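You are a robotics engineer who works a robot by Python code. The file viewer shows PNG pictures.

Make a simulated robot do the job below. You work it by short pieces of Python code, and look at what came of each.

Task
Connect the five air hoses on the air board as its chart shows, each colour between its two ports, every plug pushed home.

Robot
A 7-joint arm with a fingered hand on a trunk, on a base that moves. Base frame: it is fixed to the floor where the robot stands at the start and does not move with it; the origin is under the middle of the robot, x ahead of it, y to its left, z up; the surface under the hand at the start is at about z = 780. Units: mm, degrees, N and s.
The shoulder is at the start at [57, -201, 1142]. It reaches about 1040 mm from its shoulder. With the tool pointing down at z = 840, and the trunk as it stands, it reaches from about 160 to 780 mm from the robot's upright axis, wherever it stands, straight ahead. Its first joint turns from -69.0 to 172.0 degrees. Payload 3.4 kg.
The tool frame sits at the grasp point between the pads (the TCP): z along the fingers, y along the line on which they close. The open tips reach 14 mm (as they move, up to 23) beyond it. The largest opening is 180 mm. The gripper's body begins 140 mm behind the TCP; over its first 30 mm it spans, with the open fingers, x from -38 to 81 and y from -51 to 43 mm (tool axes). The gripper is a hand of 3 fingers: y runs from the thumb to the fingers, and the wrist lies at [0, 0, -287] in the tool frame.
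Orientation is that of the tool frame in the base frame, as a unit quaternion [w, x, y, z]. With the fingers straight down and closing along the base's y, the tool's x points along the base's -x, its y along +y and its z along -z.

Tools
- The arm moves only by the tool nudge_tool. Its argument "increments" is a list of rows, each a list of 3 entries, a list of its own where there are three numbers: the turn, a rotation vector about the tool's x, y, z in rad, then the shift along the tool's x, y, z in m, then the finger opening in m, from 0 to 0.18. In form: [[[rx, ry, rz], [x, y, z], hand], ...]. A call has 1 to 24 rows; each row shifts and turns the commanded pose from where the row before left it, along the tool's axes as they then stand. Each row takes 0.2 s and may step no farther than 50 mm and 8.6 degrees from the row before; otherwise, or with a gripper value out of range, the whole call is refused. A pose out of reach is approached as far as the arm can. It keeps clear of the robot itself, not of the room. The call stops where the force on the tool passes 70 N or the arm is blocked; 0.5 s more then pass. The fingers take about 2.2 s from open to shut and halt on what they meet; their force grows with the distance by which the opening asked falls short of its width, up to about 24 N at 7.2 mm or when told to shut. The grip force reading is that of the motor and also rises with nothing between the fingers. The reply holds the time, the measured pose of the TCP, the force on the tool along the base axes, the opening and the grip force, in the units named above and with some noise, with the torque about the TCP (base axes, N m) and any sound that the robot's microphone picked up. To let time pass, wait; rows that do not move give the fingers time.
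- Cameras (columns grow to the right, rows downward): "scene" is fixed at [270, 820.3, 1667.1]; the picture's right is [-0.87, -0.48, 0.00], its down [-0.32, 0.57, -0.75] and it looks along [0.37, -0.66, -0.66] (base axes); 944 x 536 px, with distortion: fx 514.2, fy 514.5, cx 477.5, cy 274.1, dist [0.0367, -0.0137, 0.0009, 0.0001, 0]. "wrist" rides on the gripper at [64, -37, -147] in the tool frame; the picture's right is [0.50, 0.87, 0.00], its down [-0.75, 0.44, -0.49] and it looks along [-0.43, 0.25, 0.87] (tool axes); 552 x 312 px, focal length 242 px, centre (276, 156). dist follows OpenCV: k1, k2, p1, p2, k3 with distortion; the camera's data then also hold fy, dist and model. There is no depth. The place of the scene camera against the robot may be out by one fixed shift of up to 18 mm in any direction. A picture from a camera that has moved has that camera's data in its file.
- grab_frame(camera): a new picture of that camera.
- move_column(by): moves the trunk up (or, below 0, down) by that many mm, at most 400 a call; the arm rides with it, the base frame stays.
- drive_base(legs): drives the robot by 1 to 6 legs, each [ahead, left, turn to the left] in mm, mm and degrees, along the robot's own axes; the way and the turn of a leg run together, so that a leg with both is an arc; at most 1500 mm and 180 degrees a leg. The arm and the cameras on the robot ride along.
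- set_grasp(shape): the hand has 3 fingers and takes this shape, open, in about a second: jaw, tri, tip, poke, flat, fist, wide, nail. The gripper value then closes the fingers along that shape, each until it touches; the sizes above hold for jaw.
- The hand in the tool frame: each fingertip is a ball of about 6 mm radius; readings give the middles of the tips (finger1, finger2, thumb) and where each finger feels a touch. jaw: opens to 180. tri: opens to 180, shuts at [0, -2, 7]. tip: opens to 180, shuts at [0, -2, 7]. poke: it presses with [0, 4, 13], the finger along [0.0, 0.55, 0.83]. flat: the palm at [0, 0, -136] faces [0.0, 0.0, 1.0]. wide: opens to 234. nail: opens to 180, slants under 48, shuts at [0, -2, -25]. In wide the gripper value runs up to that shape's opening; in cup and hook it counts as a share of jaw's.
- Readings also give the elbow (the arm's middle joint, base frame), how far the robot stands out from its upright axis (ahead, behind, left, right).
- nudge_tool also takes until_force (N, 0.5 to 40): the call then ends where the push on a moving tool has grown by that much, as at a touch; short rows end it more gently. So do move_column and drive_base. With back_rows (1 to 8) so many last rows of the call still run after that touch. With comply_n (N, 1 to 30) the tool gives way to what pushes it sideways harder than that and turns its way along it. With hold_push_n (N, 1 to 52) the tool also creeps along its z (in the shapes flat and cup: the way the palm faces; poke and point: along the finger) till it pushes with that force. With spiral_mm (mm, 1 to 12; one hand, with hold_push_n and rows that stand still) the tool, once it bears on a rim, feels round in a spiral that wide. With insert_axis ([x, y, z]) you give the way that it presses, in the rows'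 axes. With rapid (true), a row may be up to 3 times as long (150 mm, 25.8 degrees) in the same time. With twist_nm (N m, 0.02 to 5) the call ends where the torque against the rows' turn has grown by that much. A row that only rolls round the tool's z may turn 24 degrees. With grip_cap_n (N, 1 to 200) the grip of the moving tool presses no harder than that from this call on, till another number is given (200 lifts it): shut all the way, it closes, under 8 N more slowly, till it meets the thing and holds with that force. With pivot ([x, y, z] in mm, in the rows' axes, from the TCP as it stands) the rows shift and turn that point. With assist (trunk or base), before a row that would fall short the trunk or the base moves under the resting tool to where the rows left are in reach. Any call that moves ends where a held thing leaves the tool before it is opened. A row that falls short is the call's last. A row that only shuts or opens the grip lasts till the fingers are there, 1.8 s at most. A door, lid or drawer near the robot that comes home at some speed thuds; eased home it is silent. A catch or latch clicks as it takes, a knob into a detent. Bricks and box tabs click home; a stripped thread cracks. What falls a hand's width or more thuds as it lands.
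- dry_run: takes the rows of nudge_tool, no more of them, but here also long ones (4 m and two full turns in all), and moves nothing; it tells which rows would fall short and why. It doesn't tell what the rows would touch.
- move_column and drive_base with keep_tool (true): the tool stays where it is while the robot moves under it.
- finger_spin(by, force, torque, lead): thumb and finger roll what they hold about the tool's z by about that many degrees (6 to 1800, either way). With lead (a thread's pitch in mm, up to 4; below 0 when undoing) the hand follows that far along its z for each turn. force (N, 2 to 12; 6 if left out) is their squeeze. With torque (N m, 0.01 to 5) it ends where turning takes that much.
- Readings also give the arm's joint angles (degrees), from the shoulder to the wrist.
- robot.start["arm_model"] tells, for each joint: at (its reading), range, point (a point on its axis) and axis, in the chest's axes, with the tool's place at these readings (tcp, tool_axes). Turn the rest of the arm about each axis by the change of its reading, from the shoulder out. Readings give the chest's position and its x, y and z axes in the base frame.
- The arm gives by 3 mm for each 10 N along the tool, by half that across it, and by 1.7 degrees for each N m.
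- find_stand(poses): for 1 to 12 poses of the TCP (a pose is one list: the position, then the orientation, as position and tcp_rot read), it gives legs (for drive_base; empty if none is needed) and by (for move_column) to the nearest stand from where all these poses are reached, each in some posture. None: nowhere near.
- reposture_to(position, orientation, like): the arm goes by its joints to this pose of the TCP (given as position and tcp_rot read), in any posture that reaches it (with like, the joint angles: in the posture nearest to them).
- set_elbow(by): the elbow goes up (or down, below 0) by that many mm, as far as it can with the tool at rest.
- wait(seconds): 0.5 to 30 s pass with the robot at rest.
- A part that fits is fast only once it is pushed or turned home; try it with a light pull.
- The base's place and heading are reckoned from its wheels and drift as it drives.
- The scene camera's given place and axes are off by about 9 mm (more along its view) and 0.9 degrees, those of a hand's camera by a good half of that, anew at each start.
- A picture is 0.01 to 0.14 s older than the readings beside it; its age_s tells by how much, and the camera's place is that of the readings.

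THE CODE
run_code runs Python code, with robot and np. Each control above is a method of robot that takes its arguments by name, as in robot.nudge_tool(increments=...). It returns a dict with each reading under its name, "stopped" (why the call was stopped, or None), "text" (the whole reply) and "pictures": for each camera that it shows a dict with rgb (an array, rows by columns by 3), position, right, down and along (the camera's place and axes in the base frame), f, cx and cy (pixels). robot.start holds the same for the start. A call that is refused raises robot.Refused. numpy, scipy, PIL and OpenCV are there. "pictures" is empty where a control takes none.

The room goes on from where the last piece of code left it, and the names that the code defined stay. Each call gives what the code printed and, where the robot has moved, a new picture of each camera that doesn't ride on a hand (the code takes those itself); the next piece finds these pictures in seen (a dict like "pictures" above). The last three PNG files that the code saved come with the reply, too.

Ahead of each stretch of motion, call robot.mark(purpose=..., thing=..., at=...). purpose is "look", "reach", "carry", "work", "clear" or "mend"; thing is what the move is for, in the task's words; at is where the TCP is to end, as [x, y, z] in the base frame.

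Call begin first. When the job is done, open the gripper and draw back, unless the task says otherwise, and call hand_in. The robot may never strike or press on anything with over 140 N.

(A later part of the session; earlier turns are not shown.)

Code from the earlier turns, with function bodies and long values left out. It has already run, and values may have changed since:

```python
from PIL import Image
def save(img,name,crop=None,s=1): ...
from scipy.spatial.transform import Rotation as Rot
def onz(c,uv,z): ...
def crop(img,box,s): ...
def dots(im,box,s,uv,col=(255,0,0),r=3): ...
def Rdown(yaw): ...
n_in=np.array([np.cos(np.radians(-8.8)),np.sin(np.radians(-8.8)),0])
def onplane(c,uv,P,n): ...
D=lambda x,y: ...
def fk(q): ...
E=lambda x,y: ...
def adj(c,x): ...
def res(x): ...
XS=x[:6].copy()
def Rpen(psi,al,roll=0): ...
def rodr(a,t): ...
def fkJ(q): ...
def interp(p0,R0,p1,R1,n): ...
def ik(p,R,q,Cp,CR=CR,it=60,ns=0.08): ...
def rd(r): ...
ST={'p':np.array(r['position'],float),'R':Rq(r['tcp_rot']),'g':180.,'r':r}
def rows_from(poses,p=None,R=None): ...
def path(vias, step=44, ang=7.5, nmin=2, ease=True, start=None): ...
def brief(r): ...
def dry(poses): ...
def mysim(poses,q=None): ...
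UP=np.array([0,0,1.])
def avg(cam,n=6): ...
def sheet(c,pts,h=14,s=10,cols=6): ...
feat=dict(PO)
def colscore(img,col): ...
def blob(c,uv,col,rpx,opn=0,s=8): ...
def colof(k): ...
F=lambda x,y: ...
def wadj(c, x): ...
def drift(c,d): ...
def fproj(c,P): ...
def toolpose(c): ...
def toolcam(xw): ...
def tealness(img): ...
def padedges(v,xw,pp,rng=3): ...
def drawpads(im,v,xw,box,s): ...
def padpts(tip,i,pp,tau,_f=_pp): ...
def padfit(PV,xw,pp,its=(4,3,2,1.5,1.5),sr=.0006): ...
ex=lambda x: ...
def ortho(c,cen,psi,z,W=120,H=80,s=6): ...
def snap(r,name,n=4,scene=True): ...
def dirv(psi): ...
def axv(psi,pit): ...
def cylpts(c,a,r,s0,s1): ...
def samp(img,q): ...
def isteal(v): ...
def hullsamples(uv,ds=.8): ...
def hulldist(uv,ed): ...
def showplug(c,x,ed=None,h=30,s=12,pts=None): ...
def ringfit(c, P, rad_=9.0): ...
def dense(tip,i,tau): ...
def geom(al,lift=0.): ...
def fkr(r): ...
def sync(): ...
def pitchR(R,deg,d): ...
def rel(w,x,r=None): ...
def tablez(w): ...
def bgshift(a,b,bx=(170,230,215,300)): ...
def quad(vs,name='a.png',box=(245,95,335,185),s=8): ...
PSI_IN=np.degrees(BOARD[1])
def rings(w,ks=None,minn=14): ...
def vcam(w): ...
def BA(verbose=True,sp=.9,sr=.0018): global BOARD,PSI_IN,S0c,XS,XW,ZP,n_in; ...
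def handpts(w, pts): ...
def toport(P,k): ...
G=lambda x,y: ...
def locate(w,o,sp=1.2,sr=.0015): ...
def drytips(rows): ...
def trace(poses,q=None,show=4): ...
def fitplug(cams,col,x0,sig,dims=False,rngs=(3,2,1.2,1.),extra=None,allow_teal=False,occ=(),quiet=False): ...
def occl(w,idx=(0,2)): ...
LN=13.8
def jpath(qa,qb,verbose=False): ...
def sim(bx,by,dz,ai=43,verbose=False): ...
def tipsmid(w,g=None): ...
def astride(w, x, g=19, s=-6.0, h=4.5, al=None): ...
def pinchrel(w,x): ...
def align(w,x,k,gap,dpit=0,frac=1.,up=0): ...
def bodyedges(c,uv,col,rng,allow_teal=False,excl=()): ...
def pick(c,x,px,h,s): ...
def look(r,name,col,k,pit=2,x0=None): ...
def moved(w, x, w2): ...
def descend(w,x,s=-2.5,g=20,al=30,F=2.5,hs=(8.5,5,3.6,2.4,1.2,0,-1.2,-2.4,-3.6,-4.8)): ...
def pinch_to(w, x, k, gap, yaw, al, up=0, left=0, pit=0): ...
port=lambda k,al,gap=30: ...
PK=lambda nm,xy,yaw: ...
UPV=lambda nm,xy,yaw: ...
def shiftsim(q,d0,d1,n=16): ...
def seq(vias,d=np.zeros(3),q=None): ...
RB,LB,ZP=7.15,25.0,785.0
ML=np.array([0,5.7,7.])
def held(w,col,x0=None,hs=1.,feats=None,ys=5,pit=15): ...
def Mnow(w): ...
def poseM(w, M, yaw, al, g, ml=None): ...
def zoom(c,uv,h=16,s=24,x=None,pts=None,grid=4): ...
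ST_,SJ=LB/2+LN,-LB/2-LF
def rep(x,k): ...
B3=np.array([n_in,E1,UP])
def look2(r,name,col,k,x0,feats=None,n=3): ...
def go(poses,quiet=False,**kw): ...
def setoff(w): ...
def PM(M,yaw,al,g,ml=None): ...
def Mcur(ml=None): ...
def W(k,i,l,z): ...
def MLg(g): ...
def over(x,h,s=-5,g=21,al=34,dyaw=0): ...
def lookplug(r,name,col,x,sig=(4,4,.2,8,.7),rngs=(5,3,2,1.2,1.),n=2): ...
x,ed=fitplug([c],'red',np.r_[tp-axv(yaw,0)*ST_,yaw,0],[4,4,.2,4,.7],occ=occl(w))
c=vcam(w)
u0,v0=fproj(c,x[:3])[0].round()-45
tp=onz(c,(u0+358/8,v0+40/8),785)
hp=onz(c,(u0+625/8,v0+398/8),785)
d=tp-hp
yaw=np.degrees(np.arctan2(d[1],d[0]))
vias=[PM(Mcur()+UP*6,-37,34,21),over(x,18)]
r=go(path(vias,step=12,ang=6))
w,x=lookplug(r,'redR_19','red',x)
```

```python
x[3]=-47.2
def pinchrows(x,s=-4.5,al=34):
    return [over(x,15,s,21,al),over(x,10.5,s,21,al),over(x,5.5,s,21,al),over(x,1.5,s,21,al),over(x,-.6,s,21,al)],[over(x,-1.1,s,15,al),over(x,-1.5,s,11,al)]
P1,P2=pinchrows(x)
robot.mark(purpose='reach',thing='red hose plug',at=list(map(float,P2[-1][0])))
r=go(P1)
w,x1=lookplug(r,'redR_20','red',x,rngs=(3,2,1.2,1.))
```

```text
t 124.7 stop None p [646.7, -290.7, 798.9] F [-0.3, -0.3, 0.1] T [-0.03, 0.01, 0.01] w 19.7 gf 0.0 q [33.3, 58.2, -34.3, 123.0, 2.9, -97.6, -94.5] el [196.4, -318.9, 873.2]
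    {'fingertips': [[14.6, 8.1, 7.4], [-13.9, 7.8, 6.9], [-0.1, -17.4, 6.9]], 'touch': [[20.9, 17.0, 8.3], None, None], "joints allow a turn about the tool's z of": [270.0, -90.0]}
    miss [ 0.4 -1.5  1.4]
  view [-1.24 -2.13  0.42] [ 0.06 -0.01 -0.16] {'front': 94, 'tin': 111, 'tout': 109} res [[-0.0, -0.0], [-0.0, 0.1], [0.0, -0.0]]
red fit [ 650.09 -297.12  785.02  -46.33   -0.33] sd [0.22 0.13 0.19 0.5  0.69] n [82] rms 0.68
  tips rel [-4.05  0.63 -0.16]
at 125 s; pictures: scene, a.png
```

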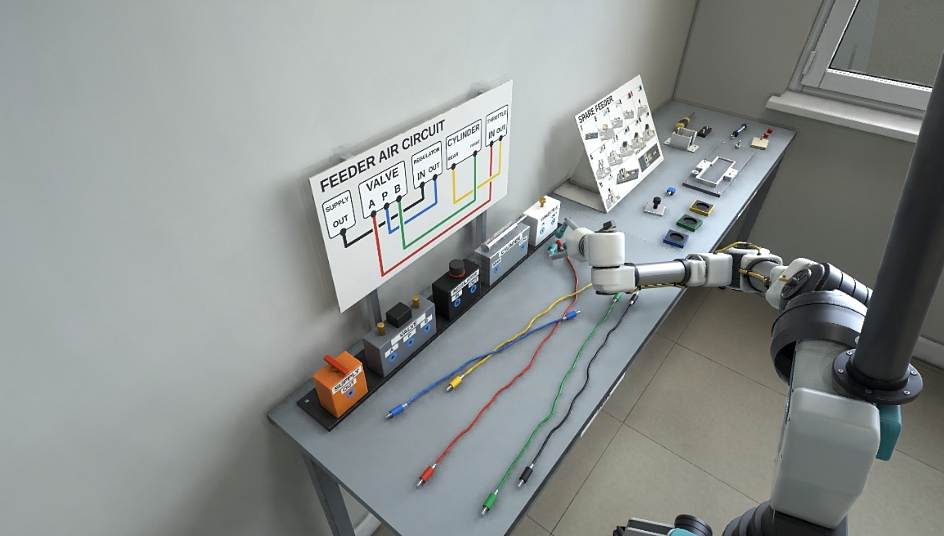

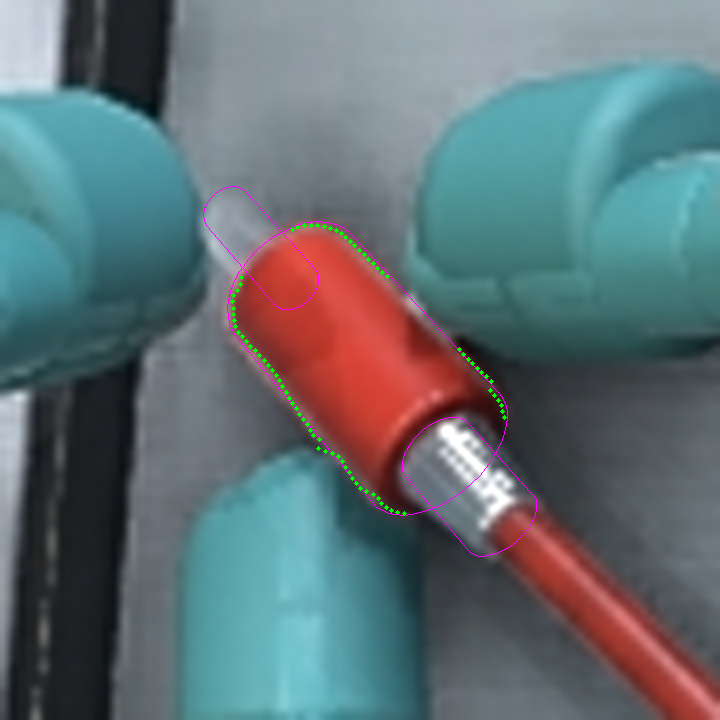

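```python
x=x1
r=go([over(x,-1.3,-4,15),over(x,-1.9,-4,11)],grip_cap_n=2.5)
if not r['stopped']:
    M0=Mcur()
    vias=[PM(M0+UP*3.5,x[3],34,11),PM(M0+UP*11,x[3]+2,32,11),PM(W('tin',-42,0,801),-30,29,11),PM(W('tin',-36,40,802),-12,28,11),PM(W('tin',-26,50,802),-8,29,11),PM(W('tin',-11,50,800),-8,31,11)]
    robot.mark(purpose='carry',thing='red hose plug to the plate edge, to seat it in the fingers',at=list(map(float,vias[-1][0])))
    P=[vias[0]]+path(vias[1:],step=14,ang=6,start=vias[0]);print(len(P))
    r=go(P)
    w=snap(r,'redR_21',n=2,scene=False);locate(w,rings(w));setoff(w);c=vcam(w)
    x,ed=held(w,'red',x0=np.r_[Mcur()+axv(-20,8)*4,-20,8]);print(toport(Mcur(),'tin'),toport(x[:3],'tin'))
    Image.fromarray(showplug(c,x,ed[0],45,8)).save('a.png')
```

```text
t 125.7 stop None p [645.4, -288.6, 795.3] F [0.7, 0.2, 0.7] T [-0.01, -0.05, -0.01] w 17.8 gf 2.8 q [32.2, 58.8, -34.4, 123.6, 2.3, -96.5, -94.2] el [193.2, -320.8, 876.7]
    {'fingertips': [[12.0, 6.0, 6.2], [-12.5, 5.6, 6.4], [-0.2, -13.1, 5.8]], 'touch': [[9.1, 7.2, 6.2], [-11.4, 8.3, 6.6], None], "joints allow a turn about the tool's z of": [260.0, -90.0]}
    miss [0.5 0.  1.7]
11
t 128.9 stop None p [689.2, -221.5, 812.0] F [0.0, -0.1, 0.4] T [0.03, 0.01, -0.03] w 17.9 gf 2.7 q [20.5, 77.7, -30.1, 125.5, 8.6, -51.3, -103.0] el [135.6, -372.6, 980.3]
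    {'fingertips': [[12.0, 6.0, 6.2], [-11.8, 6.1, 6.0], [-0.2, -13.1, 5.8]], 'touch': [[6.3, 6.0, 6.0], [-7.3, 5.8, 7.5], None], "joints allow a turn about the tool's z of": [360.0, -80.0]}
    miss [-0.7 -0.1  1.9]
  view [-0.37 -2.7  -0.88] [-0.05  0.03 -0.23] {'rout': 22, 'rear': 75, 'front': 97, 'tin': 139} res [[0.5, -0.3], [-0.2, 0.1], [0.0, -0.1], [0.0, 0.0]]
red fit [ 697.01 -226.17  802.57  -10.79   13.34] sd [0.81 0.3  0.75 1.6  3.12] n [62] rms 0.93
  pinch at [-3.79  0.56 -0.82] yaw off -2.6
[-10.34  50.55 -27.18] [ -7.35  49.81 -25.42]
at 131 s; pictures: scene, a.png
```

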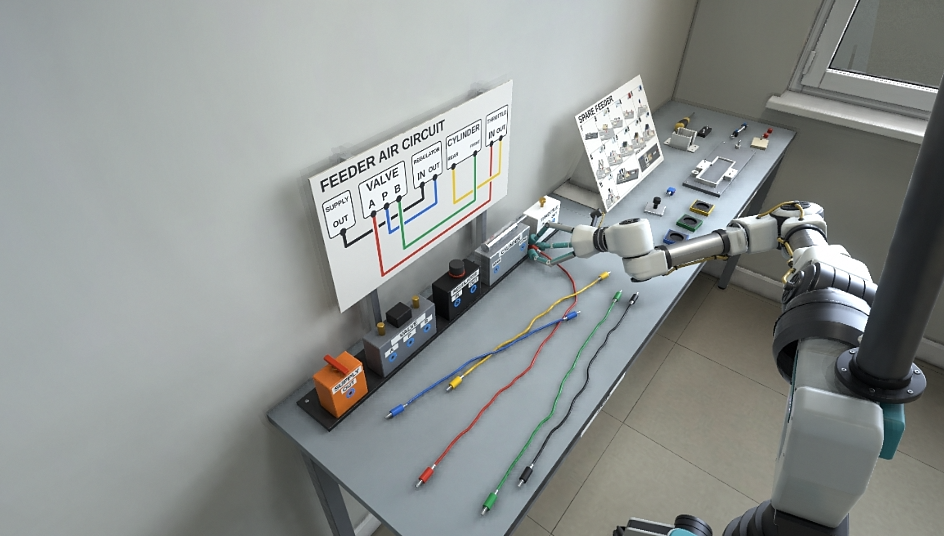

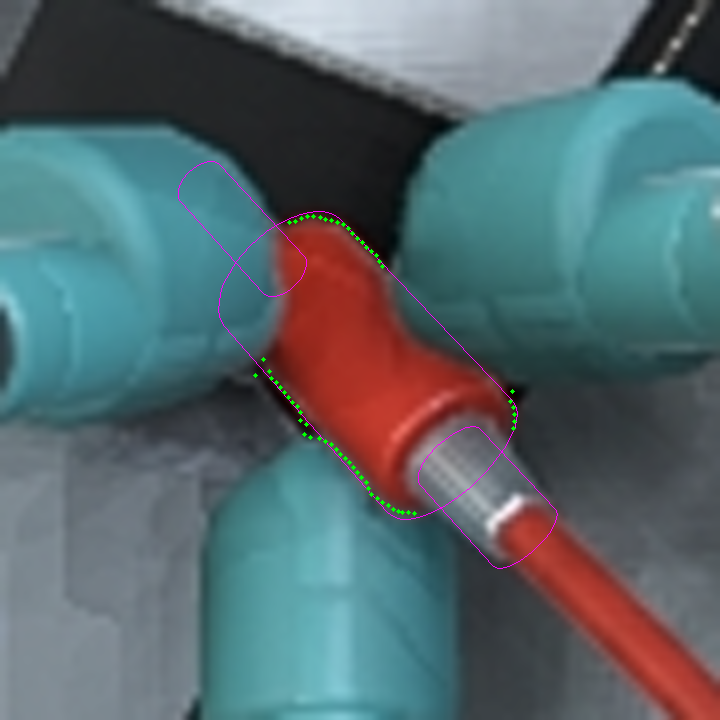

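```python
robot.mark(purpose='work',thing='seat the red hose plug in the fingers on the plate edge',at=list(map(float,PM(W('tin',-10.3,50.5,790),-8,32,11)[0])))
r=go([PM(W('tin',-10.3,50.5,z),-8,32,11) for z in (797,794,791.5,789.7)])
w=snap(r,'redR_22',n=2,scene=False);locate(w,rings(w));c=vcam(w)
x,ed=fitplug([c],'red',np.r_[x[:2],795,x[3],5],[3,3,1,4,8],occ=occl(w),allow_teal=True)
def relrep(w,x):
    a=axv(x[3],x[4]);l2=np.cross(UP,a);l2/=np.linalg.norm(l2);Bm=np.array([a,l2,np.cross(a,l2)])
    print('  tips in plug frame',[(Bm@(q-x[:3])).round(1).tolist() for q in handpts(w,np.array(w['r']['fingertips']))])
relrep(w,x);print(toport(handpts(w,ML)[0],'tin'),toport(x[:3],'tin'))
Image.fromarray(showplug(c,x,ed[0],45,8)).save('a.png')
```

```text
t 132.3 stop None p [689.2, -223.2, 801.3] F [0.3, -0.6, 2.1] T [0.0, -0.02, -0.01] w 18.1 gf 2.4 q [20.3, 77.4, -30.6, 124.9, 8.7, -50.9, -103.2] el [138.0, -374.1, 978.4]
    {'fingertips': [[12.0, 6.0, 6.2], [-11.7, 4.1, 6.5], [-0.6, -12.9, 6.8]], 'touch': [[6.8, 4.8, 6.1], [-6.4, 4.0, 6.1], [0.4, -9.8, 9.9]], "joints allow a turn about the tool's z of": [360.0, -80.0]}
    miss [-0.9 -1.7  2.3]
  view [ 0.42 -1.93 -0.68] [ 0.08 -0.01 -0.26] {'rear': 65, 'front': 102, 'tin': 148} res [[-0.0, -0.0], [-0.0, 0.0], [0.0, -0.0]]
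red fit [ 694.09 -227.53  797.84   -7.68   11.87] sd [1.23 0.47 1.19 1.7  3.12] n [62] rms 0.53
  tips in plug frame [[-3.5, -10.1, -6.4], [-1.8, 13.6, -5.3], [10.1, 2.4, 6.8]]
[-11.21  49.9  -37.34] [-10.04  48.03 -30.15]
at 132 s; pictures: scene, a.png
```

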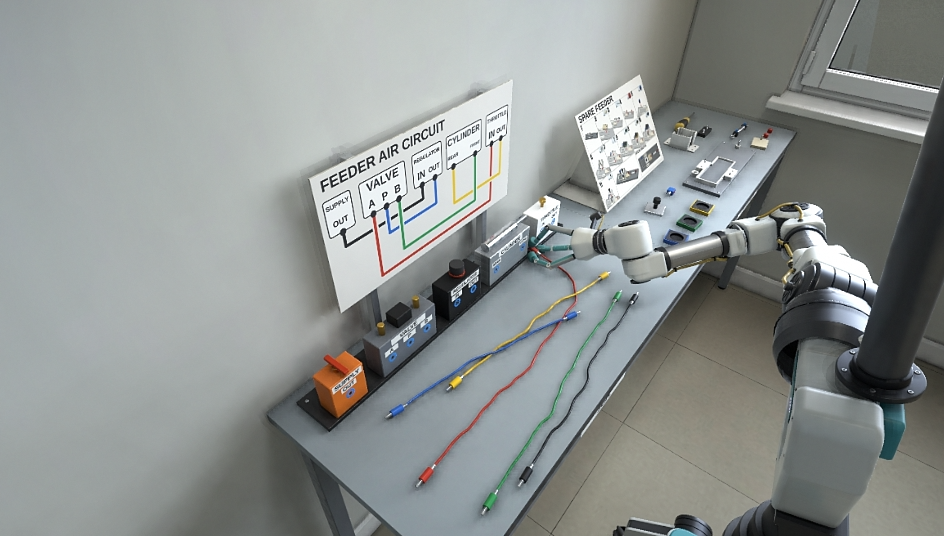

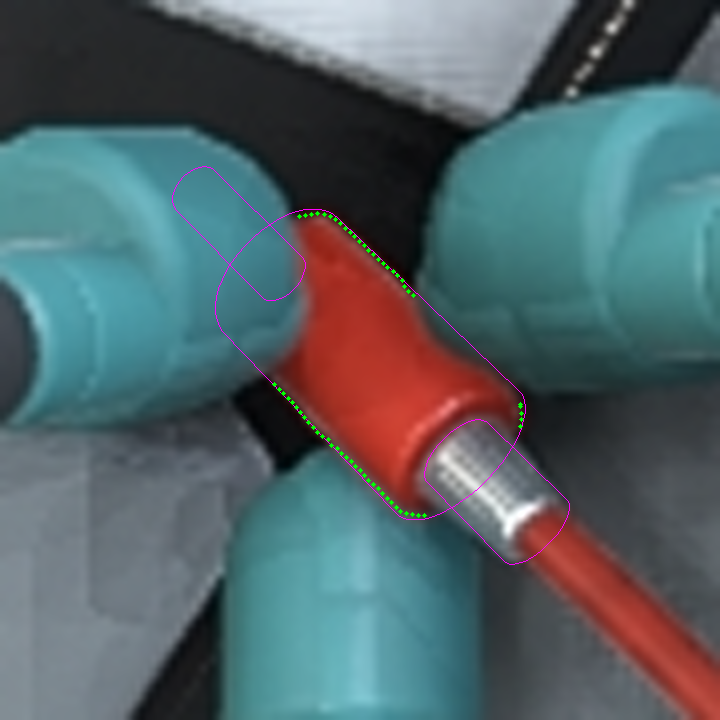

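```python
r=go([PM(W('tin',-10.0,50.5,z),-8,32,11) for z in (788,786.4)])
w=snap(r,'redR_23',n=2,scene=False);locate(w,rings(w));c=vcam(w)
def held3(w,col,x0,feats=None,sp=(4,4,4,6,12),q=False):
    # plug between the three fingertips: every touching tip is 11.7 from its axis
    c=vcam(w);tp=np.array(w['r']['fingertips'],float);T=handpts(w,tp);tc=w['r'].get('touch') or [None]*3
    def extra(x):
        a=axv(x[3],x[4]);D=T-x[:3];d=np.linalg.norm(D-np.outer(D@a,a),axis=1)
        r=[(d[i]-11.7)/.7 for i in range(3) if tc[i] is not None]
        for cam,s_,uv,sg in (feats or []): r+=list((fproj(cam,x[:3]+a*s_)[0]-uv)/sg)
        return np.array(r+[0.])
    x,ed=fitplug([c],col,x0,list(sp),extra=extra,allow_teal=True,occ=occl(w));relrep(w,x);return x,ed
x,ed=held3(w,'red',np.r_[696.5,-226.5,795,-8,7]);print(toport(handpts(w,ML)[0],'tin'),toport(x[:3],'tin'))
Image.fromarray(showplug(c,x,ed[0],45,8)).save('a.png')
```

```text
t 133.3 stop None p [689.5, -222.3, 799.1] F [-1.0, 0.0, 3.9] T [-0.01, -0.05, -0.03] w 17.3 gf 2.5 q [20.1, 76.8, -30.7, 124.5, 8.0, -50.7, -103.0] el [138.6, -374.5, 974.6]
    {'fingertips': [[11.5, 4.8, 6.4], [-11.4, 5.6, 6.2], [0.9, -15.4, 8.1]], 'touch': [[11.3, 1.2, 12.1], None, [-0.2, -13.1, 10.2]], "joints allow a turn about the tool's z of": [360.0, -80.0]}
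    miss [-0.8 -0.7  3.4]
  view [-0.95 -2.79  1.24] [-0.02 -0.01 -0.2 ] {'rear': 60, 'front': 104, 'tin': 152} res [[0.1, -0.0], [-0.1, 0.0], [0.1, -0.0]]
red fit [ 693.84 -227.98  799.52   -5.61   -1.61] sd [1.09 0.4  0.99 1.04 1.73] n [62] rms 1.18
  tips in plug frame [[-0.8, -8.6, -11.3], [-0.3, 14.3, -11.9], [11.2, 1.5, 5.4]]
[-10.92  50.46 -40.83] [-10.23  47.56 -28.47]
at 133 s; pictures: scene, a.png
```

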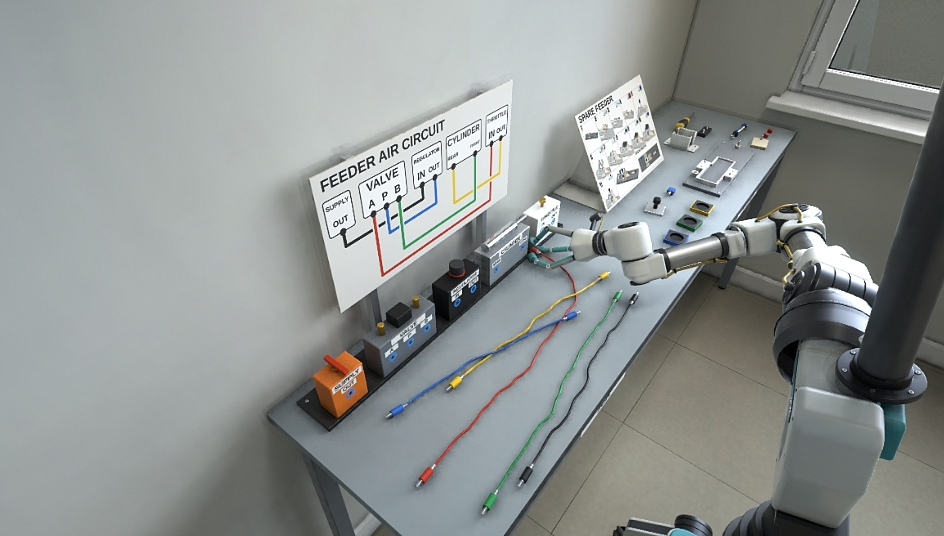

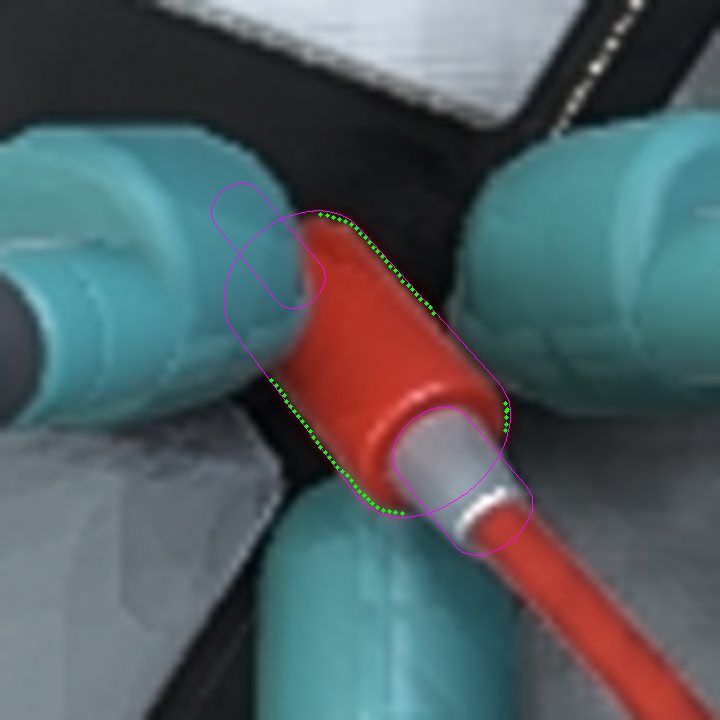

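```python
r=go([PM(W('tin',-10.5,50.5,786.8),-8,32,5),PM(W('tin',-11,50.5,788),-8,32,0),PM(W('tin',-11,50.5,790),-8,31,0),PM(W('tin',-11.5,50.5,792),-8,29,0)],grip_cap_n=12)
w=snap(r,'redR_24',n=2,scene=False);locate(w,rings(w));setoff(w);c=vcam(w)
x,ed=held3(w,'red',np.r_[696.5,-226.5,796,-8,-5]);print(toport(handpts(w,ML)[0],'tin'),toport(x[:3],'tin'))
Image.fromarray(showplug(c,x,ed[0],45,8)).save('a.png')
```

```text
t 134.8 stop None p [689.3, -223.4, 800.1] F [-0.2, -0.3, 0.6] T [0.02, -0.01, 0.01] w 17.0 gf 8.0 q [17.1, 77.3, -29.4, 124.5, 3.1, -49.4, -99.6] el [129.7, -374.0, 976.5]
    {'fingertips': [[8.9, 4.0, 5.7], [-8.5, 5.5, 5.7], [0.0, -11.9, 6.2]], 'touch': [[6.0, 2.0, 4.6], [-4.9, 1.8, 4.8], [0.0, -10.5, 7.0]], "joints allow a turn about the tool's z of": [360.0, -80.0]}
    miss [ 0.9 -2.1 -1.1]
  view [-0.46 -2.84  0.16] [-0.03  0.   -0.19] {'rear': 63, 'front': 102, 'tin': 147} res [[0.0, -0.0], [-0.1, 0.0], [0.0, -0.0]]
red fit [ 696.06 -226.62  798.68  -10.12   -8.93] sd [0.85 0.29 0.68 0.89 1.3 ] n [42] rms 1.25
  tips in plug frame [[-3.1, -8.5, -6.5], [-4.2, 8.9, -8.0], [2.6, 0.8, 8.2]]
[-12.28  49.79 -37.38] [ -8.22  49.23 -29.31]
at 135 s; pictures: scene, a.png
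```

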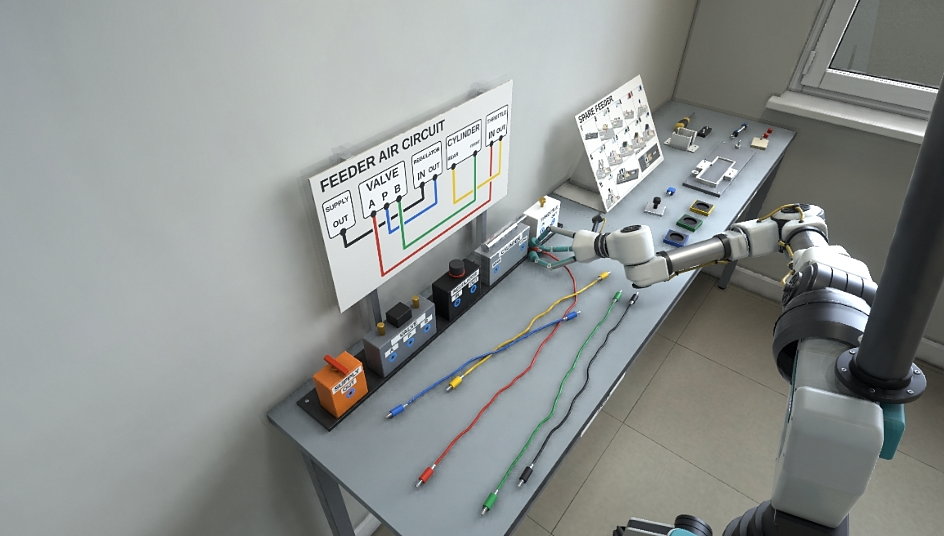

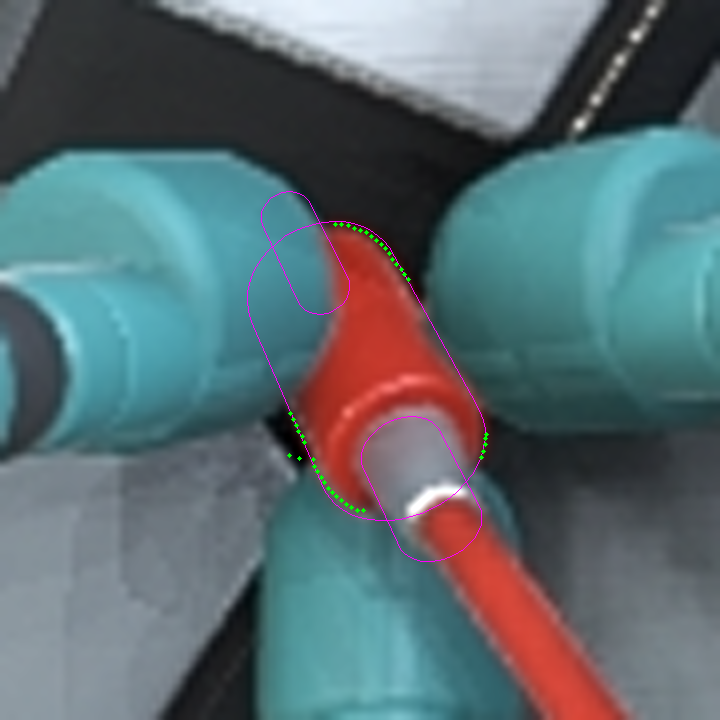

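```python
ML2=np.array([0,-2.5,6.]);print(toport(Mcur(ML2),'tin'))
vias=[PM(W('tin',-20,50,806),-8,26,0,ML2),PM(W('tin',-36,44,815),-8,21,0,ML2),PM(W('tin',-39,18,825),-8,17,0,ML2),PM(W('tin',-36,0,828),-8,15,0,ML2)]
robot.mark(purpose='carry',thing='red hose plug to throttle IN',at=list(map(float,vias[-1][0])))
P=path(vias,step=16,ang=5);print(len(P));trace(P)
r=go(P,grip_cap_n=16)
def look3(r,name,col,k,x0=None,feats=None,n=3,pit=0):
    w=snap(r,name,n=n,scene=False);w['S']=adj(avg('scene',n),XS);locate(w,rings(w));setoff(w);c=vcam(w)
    if x0 is None:
        zz=w['R'][:,2];psi=np.degrees(np.arctan2(zz[1],zz[0]));x0=np.r_[handpts(w,ML2)[0]+axv(psi,pit)*2,psi,pit]
    x,ed=held3(w,col,x0,feats=feats);rep(x,k)
    Image.fromarray(np.hstack([showplug(c,x,ed[0],35,10,pts=feat[k]),showplug(w['S'],x,None,14,25,pts=feat[k])])).save('a.png')
    Image.fromarray(np.hstack([zoom(c,fproj(c,x[:3]-axv(x[3],x[4])*5)[0],25,14),zoom(w['S'],fproj(w['S'],x[:3])[0],14,25)])).save('b.png')
    return w,x
w,x=look3(r,'redR_25','red','tin')
```

```text
[ -9.18  49.8  -29.72]
7
3 [ -8.  97. -21. 123. -31. -47. -54.] 0.0 [ 135. -390. 1097.] sv 0.122
6 [ -2. 101. -31. 119. -41. -46. -42.] 0.0 [ 134. -388. 1118.] sv 0.195
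t 136.7 stop None p [654.3, -268.1, 830.9] F [1.4, 0.3, 0.3] T [0.01, -0.04, -0.03] w 16.8 gf 10.4 q [1.5, 101.0, -33.4, 119.4, -40.5, -45.9, -42.4] el [131.0, -383.3, 1122.2]
    {'fingertips': [[9.0, 4.1, 5.3], [-8.0, 4.9, 5.8], [0.0, -11.9, 6.2]], 'touch': [[6.4, 2.6, 4.9], [-4.9, 2.9, 4.9], [-0.5, -9.6, 5.3]], "joints allow a turn about the tool's z of": [220.0, -180.0]}
    miss [-0.4 -1.4  1.6]
  view [-2.69 -2.64 -0.85] [ 0.05  0.04 -0.16] {'rout': 53, 'rear': 60, 'front': 75, 'tin': 51, 'tout': 117} res [[0.0, -0.1], [-0.1, 0.1], [0.0, 0.0], [-0.0, -0.0], [0.0, 0.0]]
red fit [ 663.48 -271.    828.36   -8.63    3.95] sd [1.65 0.47 0.84 1.19 1.38] n [43] rms 0.7
  tips in plug frame [[-4.9, -9.1, -5.7], [-4.9, 7.9, -6.6], [1.1, 0.0, 9.1]]
  tip (in,left,up) [-7.81  0.45  2.18] yaw -0.3 pitch 3.9
at 137 s; pictures: scene, a.png, b.png
```

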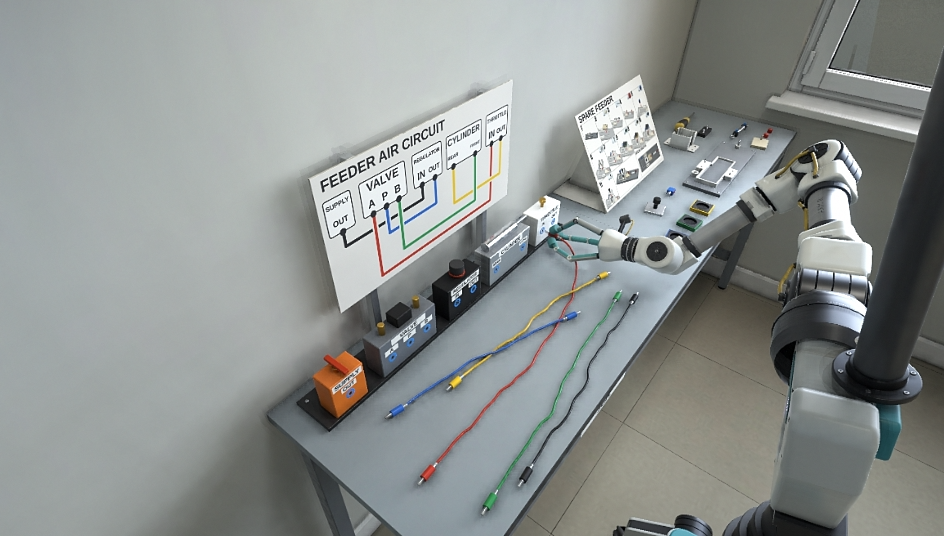

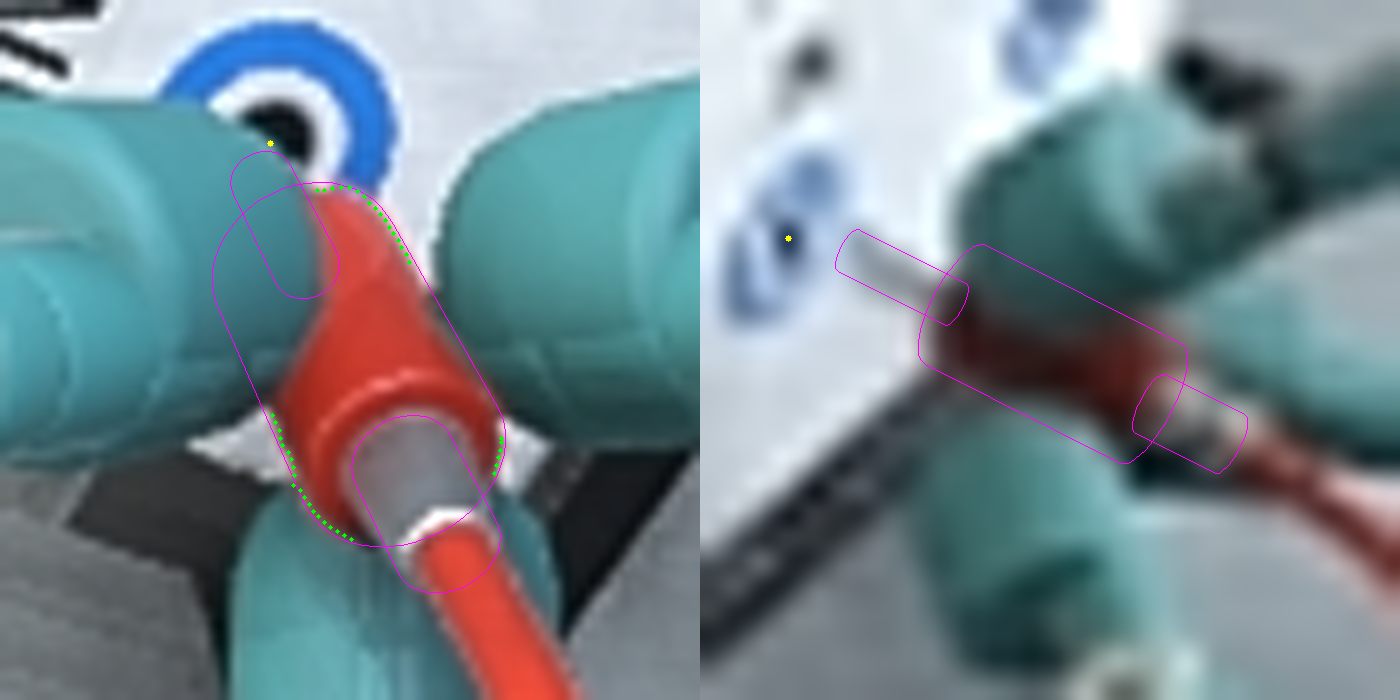

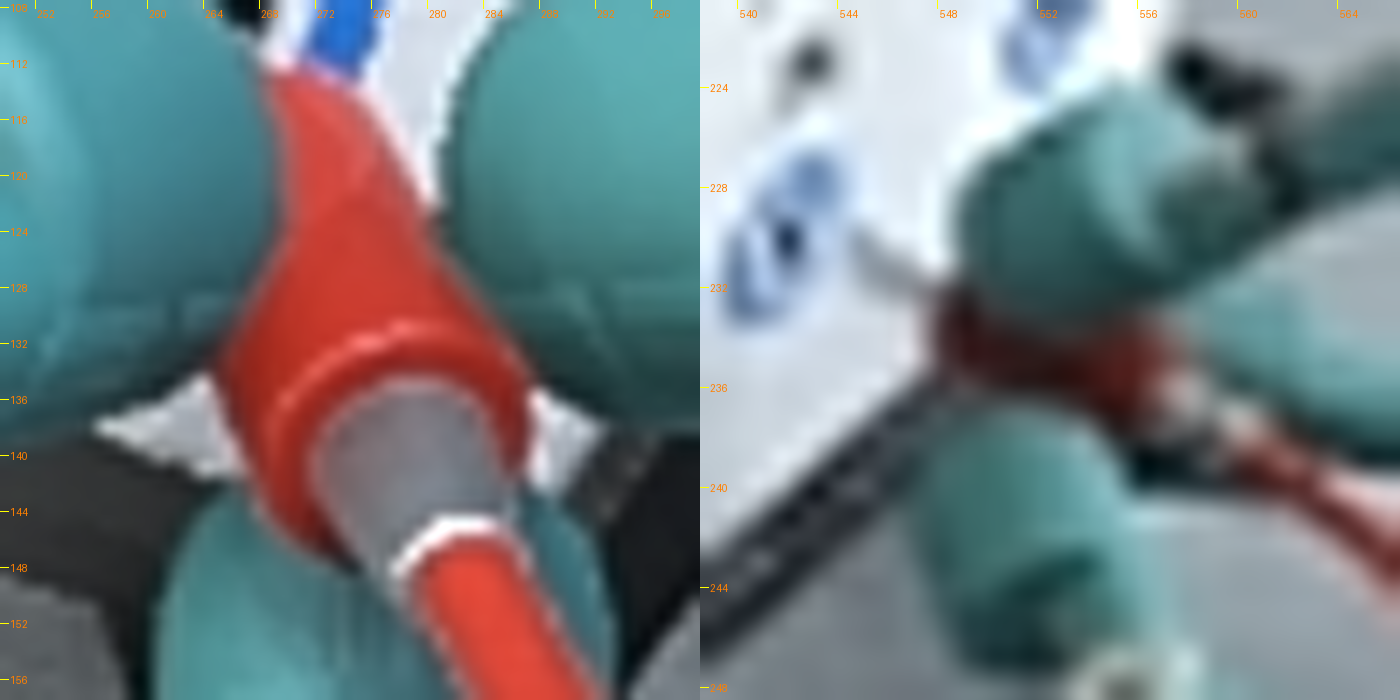

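```python
def held3(w,col,x0,feats=None,sp=(4,4,4,6,12),D0=(10.6,10.6,9.6),quiet=False):
    # plug between the three loaded fingertips
    c=vcam(w);tp=np.array(w['r']['fingertips'],float);T=handpts(w,tp);tc=w['r'].get('touch') or [None]*3
    def extra(x):
        a=axv(x[3],x[4]);D=T-x[:3];d=np.linalg.norm(D-np.outer(D@a,a),axis=1)
        r=[(d[i]-D0[i])/.7 for i in range(3) if tc[i] is not None]
        for cam,s_,uv,sg in (feats or []): r+=list((fproj(cam,x[:3]+a*s_)[0]-uv)/sg)
        return np.array(r+[0.])
    x,ed=fitplug([c],col,x0,list(sp),extra=extra,allow_teal=True,occ=occl(w));relrep(w,x);return x,ed
c=vcam(w);a=axv(x[3],x[4]);print([fproj(c,x[:3]+a*s_)[0] for s_ in (-LB/2,SJ)],[fproj(w['S'],x[:3]+a*s_)[0] for s_ in (ST_,19.5,SJ)])
f=[(c,SJ,np.array([282.3,148.5]),.5),(c,-LB/2,np.array([278.2,140.6]),.5),(w['S'],19.5,np.array([545.9,231.2]),.4)]
x,ed=held3(w,'red',x,feats=f);rep(x,'tin')
def aligned(w,x,k,frac=1.):
    # returns f(tip in, left, up) -> pose with the plug turned onto the port's axis about its tip
    a=axv(x[3],x[4]);tip=x[:3]+a*ST_;p0,R0=ST['p'].copy(),ST['R'].copy();pt=p0-ST['off']
    ax=np.cross(a,n_in);rv=ax/max(np.linalg.norm(ax),1e-9)*np.arccos(min(1,a@n_in))*frac
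    def f(i,l=0,u=0,t=1.,g=0):
        Rd=Rot.from_rotvec(rv*t).as_matrix();return (feat[k]+B3.T@np.array([i,l,u])+Rd@(pt-tip)+ST['off'],Rd@R0,g)
    return f,toport(tip,k)
f,t0=aligned(w,x,'tin')
P=[f(t0[0]+2,t0[1]/2,t0[2]/2,.5),f(-3.5),f(-2),f(-.5),f(1),f(2.5),f(4),f(5.5)]
robot.mark(purpose='work',thing='red hose plug into throttle IN',at=list(map(float,f(14)[0])))
r=go(P,until_force=4)
w,x=look3(r,'redR_26','red','tin',x0=moved(w,x,None))
```

```text
[array([277.84, 139.52]), array([282.33, 148.43])] [array([544.47, 230.53]), array([546.57, 231.6 ]), array([559.71, 238.28])]
red fit [ 664.17 -270.81  828.03   -9.16    4.59] sd [0.8  0.22 0.39 0.64 0.89] n [42] rms 0.48
  tips in plug frame [[-5.5, -9.4, -5.2], [-5.7, 7.6, -6.2], [0.6, -0.2, 9.5]]
  tip (in,left,up) [-7.17  0.5   2.14] yaw -0.8 pitch 4.6
t 139.0 stop None p [667.0, -270.0, 831.6] F [-1.9, 1.1, 0.4] T [0.01, -0.01, 0.0] w 16.5 gf 15.9 q [-0.1, 103.5, -29.3, 118.9, -33.6, -40.3, -45.3] el [139.1, -378.1, 1138.3]
    {'fingertips': [[7.1, 5.0, 5.3], [-8.0, 4.9, 5.8], [0.2, -11.0, 6.1]], 'touch': [[4.0, 3.3, 5.3], [-5.3, 2.8, 3.5], [-0.1, -8.7, 5.9]], "joints allow a turn about the tool's z of": [230.0, -180.0]}
    miss [-0.  -0.5  1.6]
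  view [-1.45 -2.61 -0.95] [ 0.01  0.04 -0.24] {'rout': 49, 'rear': 61, 'front': 76, 'tin': 35, 'tout': 122} res [[0.3, -0.1], [-0.1, 0.0], [0.0, -0.0], [0.0, 0.1], [0.0, -0.0]]
red fit [ 675.55 -273.12  829.88  -13.82    2.64] sd [0.92 0.27 0.53 1.04 1.44] n [38] rms 0.78
  tips in plug frame [[-4.3, -7.1, -6.3], [-5.5, 7.9, -6.4], [1.6, 0.5, 8.2]]
  tip (in,left,up) [ 4.36 -2.27  3.1 ] yaw -5.5 pitch 2.6
at 139 s; pictures: scene, a.png, b.png
```

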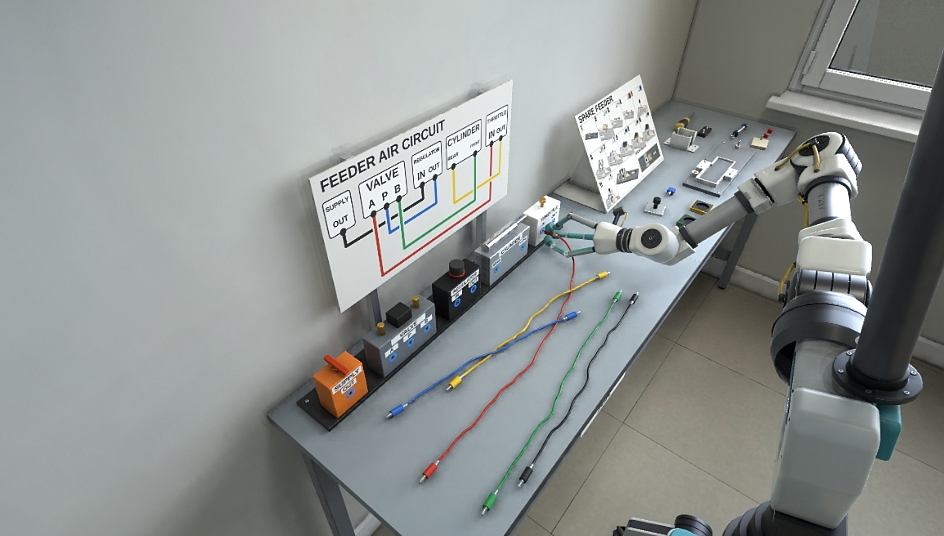

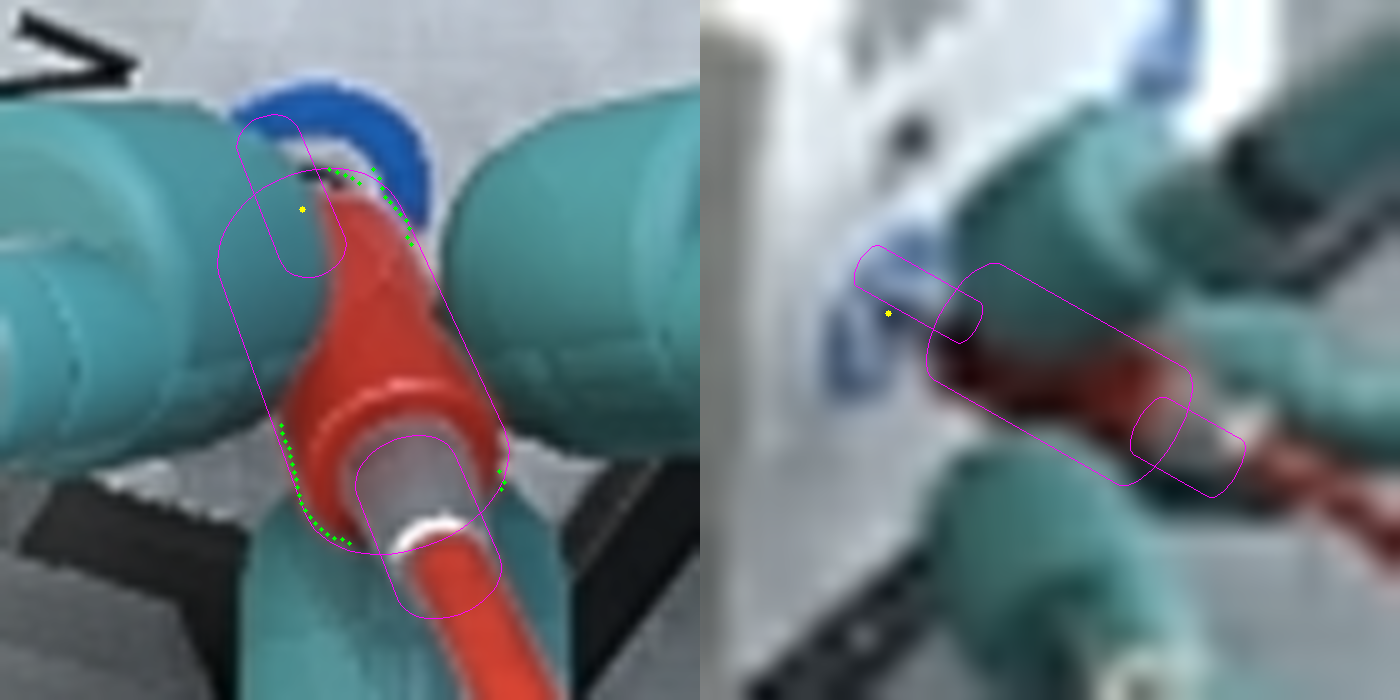

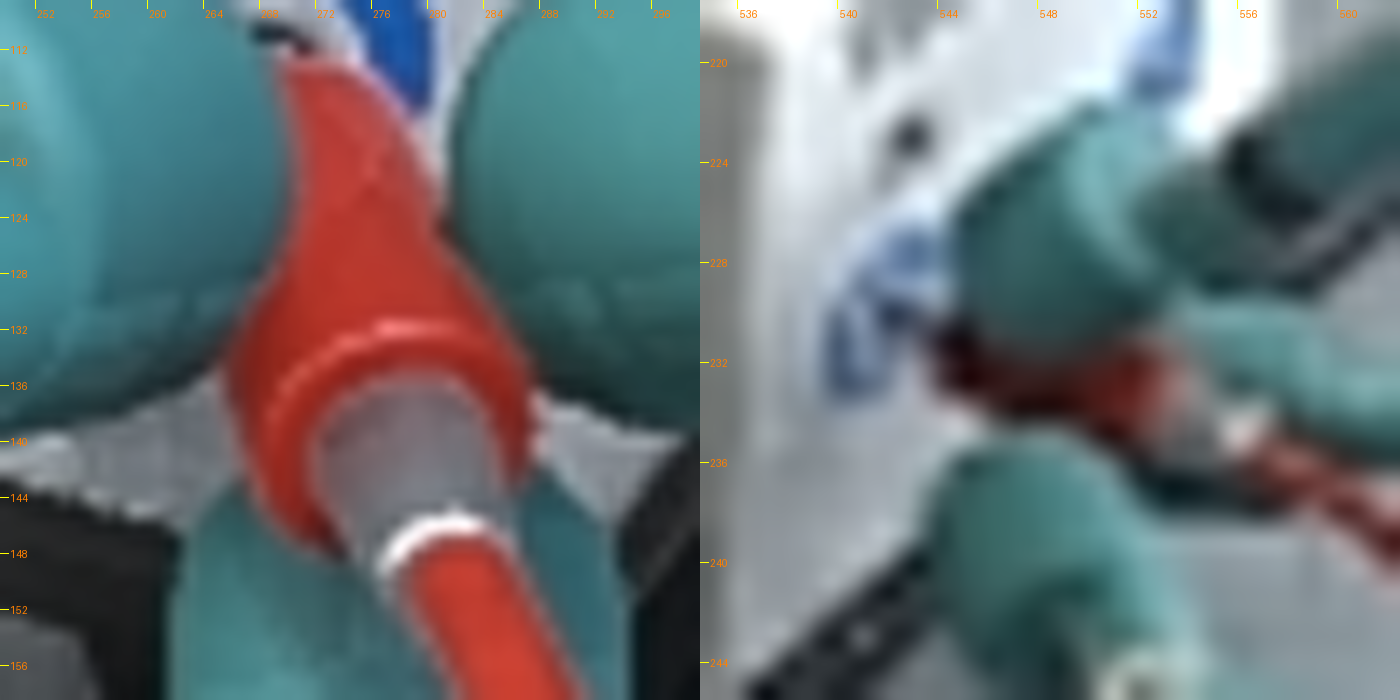

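```python
print(toport(Mcur(ML2),'tin'))
p0,R0=ST['p'].copy(),ST['R'].copy()
P=[(p0+n_in*d,R0,0) for d in (2,4,6,8,10,11.5,13,14.5,16,17.5)]
r=go(P,until_force=12);print(r['text'])
w=snap(r,'redR_27',n=3,scene=False);w['S']=adj(avg('scene',3),XS);locate(w,rings(w));c=vcam(w)
print(toport(handpts(w,ML2)[0],'tin'))
xh=lambda k,d=LN:np.r_[feat[k]-n_in*(ST_-d),PSI_IN,0]
Image.fromarray(np.hstack([showplug(c,xh('tin'),None,35,10,pts=feat['tin']),showplug(w['S'],xh('tin'),None,14,25,pts=feat['tin'])])).save('a.png')
```

```text
[-23.44   0.67   2.15]
t 141.4 stop stopped in row 9: the force on the tool changed by as much as was asked; the commanded pose now lies on the row's line, as far along as the tool got p [677.0, -272.2, 830.8] F [0.3, 1.1, -0.3] T [-0.01, -0.04, -0.02] w 17.7 gf 16.0 q [-2.0, 101.5, -25.9, 117.7, -32.2, -39.2, -48.1] el [143.2, -386.7, 1122.5]
    {'fingertips': [[7.1, 5.0, 5.3], [-7.0, 5.7, 4.5], [0.3, -11.1, 4.4]], 'touch': [[5.8, 3.1, 5.2], [-3.5, 3.8, 4.0], [-0.5, -9.8, 5.9]], "joints allow a turn about the tool's z of": [230.0, -180.0], 'heard': 'snap', 'stopped in row 9': "the force on the tool changed by as much as was asked; the commanded pose now lies on the row's line, as far along as the tool got"}
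    miss [-7.3 -0.2  0.8]
clock: 141.4
position: [677.0, -272.2, 830.8]
tcp_rot: [0.379, -0.542, 0.611, -0.434]
contact_force: [0.3, 1.1, -0.3]
wrist_torque: [-0.01, -0.04, -0.02]
grip_width: 17.7
grasp_force: 16.0
shape: jaw
fingertips: [[7.1, 5.0, 5.3], [-7.0, 5.7, 4.5], [0.3, -11.1, 4.4]]
touch: [[5.8, 3.1, 5.2], [-3.5, 3.8, 4.0], [-0.5, -9.8, 5.9]]
joint angles: [-2.0, 101.5, -25.9, 117.7, -32.2, -39.2, -48.1]
elbow: [143.2, -386.7, 1122.5]
joints allow a turn about the tool's z of: [230.0, -180.0]
trunk travel left (down, up): [-180.0, 363.0]
robot x, y, heading: [7.3, 193.5, 0.8]
stands out: [685.0, 262.0, 260.0, 662.0]
chest position: [73.6, 191.0, 1073.0]
chest axes: [[0.9742, 0.0135, -0.2253], [-0.0125, 0.9999, 0.0059], [0.2253, -0.0029, 0.9743]]
heard: snap
stopped in row 9: the force on the tool changed by as much as was asked; the commanded pose now lies on the row's line, as far along as the tool got
  view [-1.83 -3.79 -0.31] [ 0.13  0.01 -0.13] {'rout': 22, 'rear': 62, 'front': 78, 'tin': 22, 'tout': 128} res [[0.1, 0.0], [-0.0, -0.0], [-0.0, 0.0], [0.1, -0.2], [0.0, 0.0]]
[-13.43   0.64   0.91]
at 141 s; pictures: scene, a.png
```

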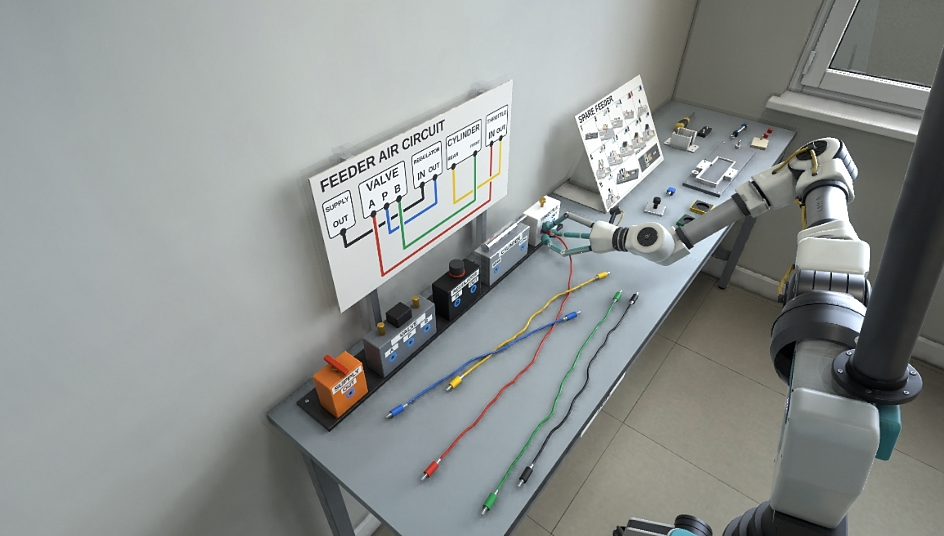

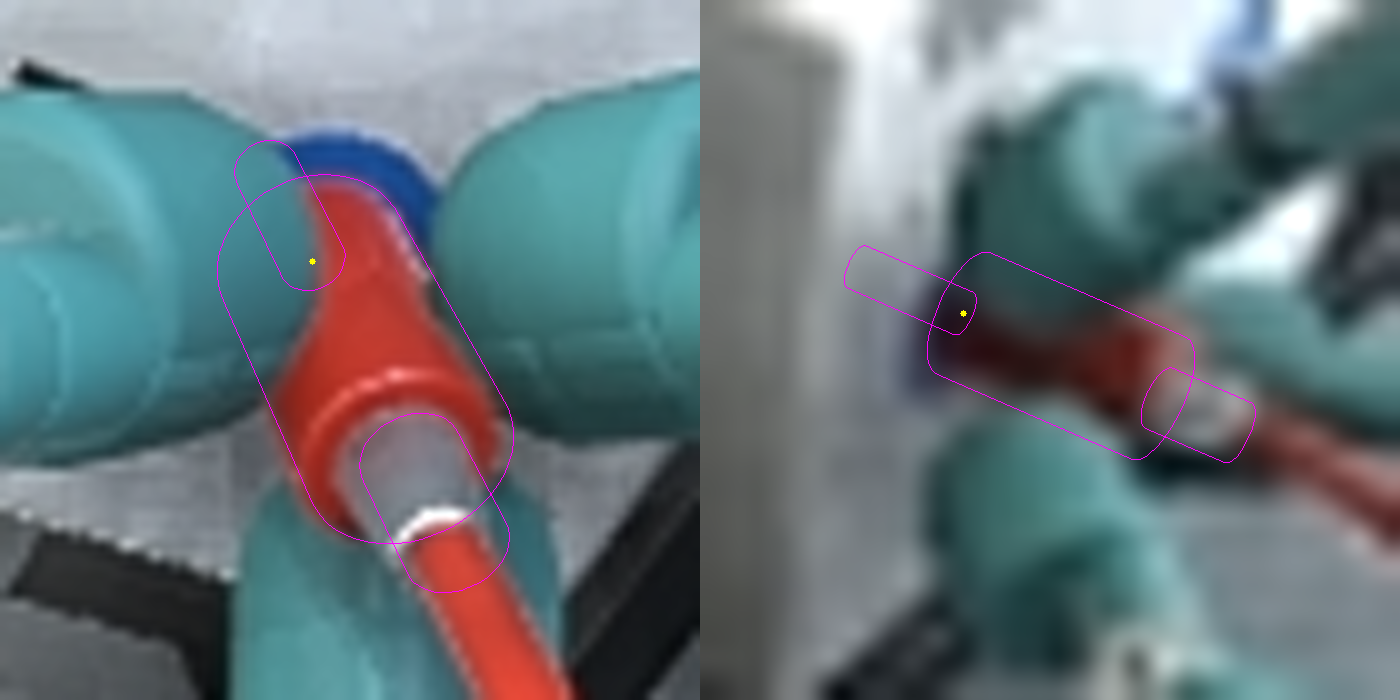

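```python
robot.mark(purpose='work',thing='light pull on the red plug in throttle IN',at=list(map(float,ST['p']-n_in*3)))
p0,R0=ST['p'].copy(),ST['R'].copy()
r=go([(p0-n_in*d,R0,0) for d in (1,2,3,4)],until_force=5)
w=snap(r,'redR_28',n=2,scene=False);w['S']=adj(avg('scene',2),XS);locate(w,rings(w));setoff(w);c=vcam(w)
print(toport(handpts(w,ML2)[0],'tin'))
Image.fromarray(np.hstack([showplug(c,xh('tin'),None,35,10,pts=feat['tin']),showplug(w['S'],xh('tin'),None,14,25,pts=feat['tin'])])).save('a.png')
save(w['S']['rgb'],'c.png',(330,200,680,530),3)
```

```text
t 142.8 stop stopped in row 4: the force on the tool changed by as much as was asked; the commanded pose now lies on the row's line, as far along as the tool got p [675.6, -271.6, 831.2] F [3.6, -0.3, -1.8] T [-0.03, -0.08, 0.01] w 16.1 gf 15.6 q [-1.5, 101.9, -26.6, 117.9, -32.4, -39.3, -47.7] el [140.4, -381.8, 1129.6]
    {'fingertips': [[7.1, 5.0, 5.3], [-7.0, 5.7, 4.5], [-0.6, -10.9, 5.4]], 'touch': [[4.5, 3.1, 4.6], [-4.6, 2.8, 3.8], [0.3, -9.3, 5.9]], "joints allow a turn about the tool's z of": [230.0, -180.0], 'stopped in row 4': "the force on the tool changed by as much as was asked; the commanded pose now lies on the row's line, as far along as the tool got"}
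    miss [ 2.1 -1.5  1.1]
  view [-1.09 -3.26 -0.9 ] [ 0.06  0.02 -0.3 ] {'rout': 23, 'rear': 62, 'front': 78, 'tin': 22, 'tout': 127} res [[0.2, 0.0], [-0.1, -0.1], [-0.1, 0.0], [0.1, -0.0], [0.0, -0.0]]
[-14.15   0.24   1.39]
at 143 s; pictures: scene, a.png, c.png
```

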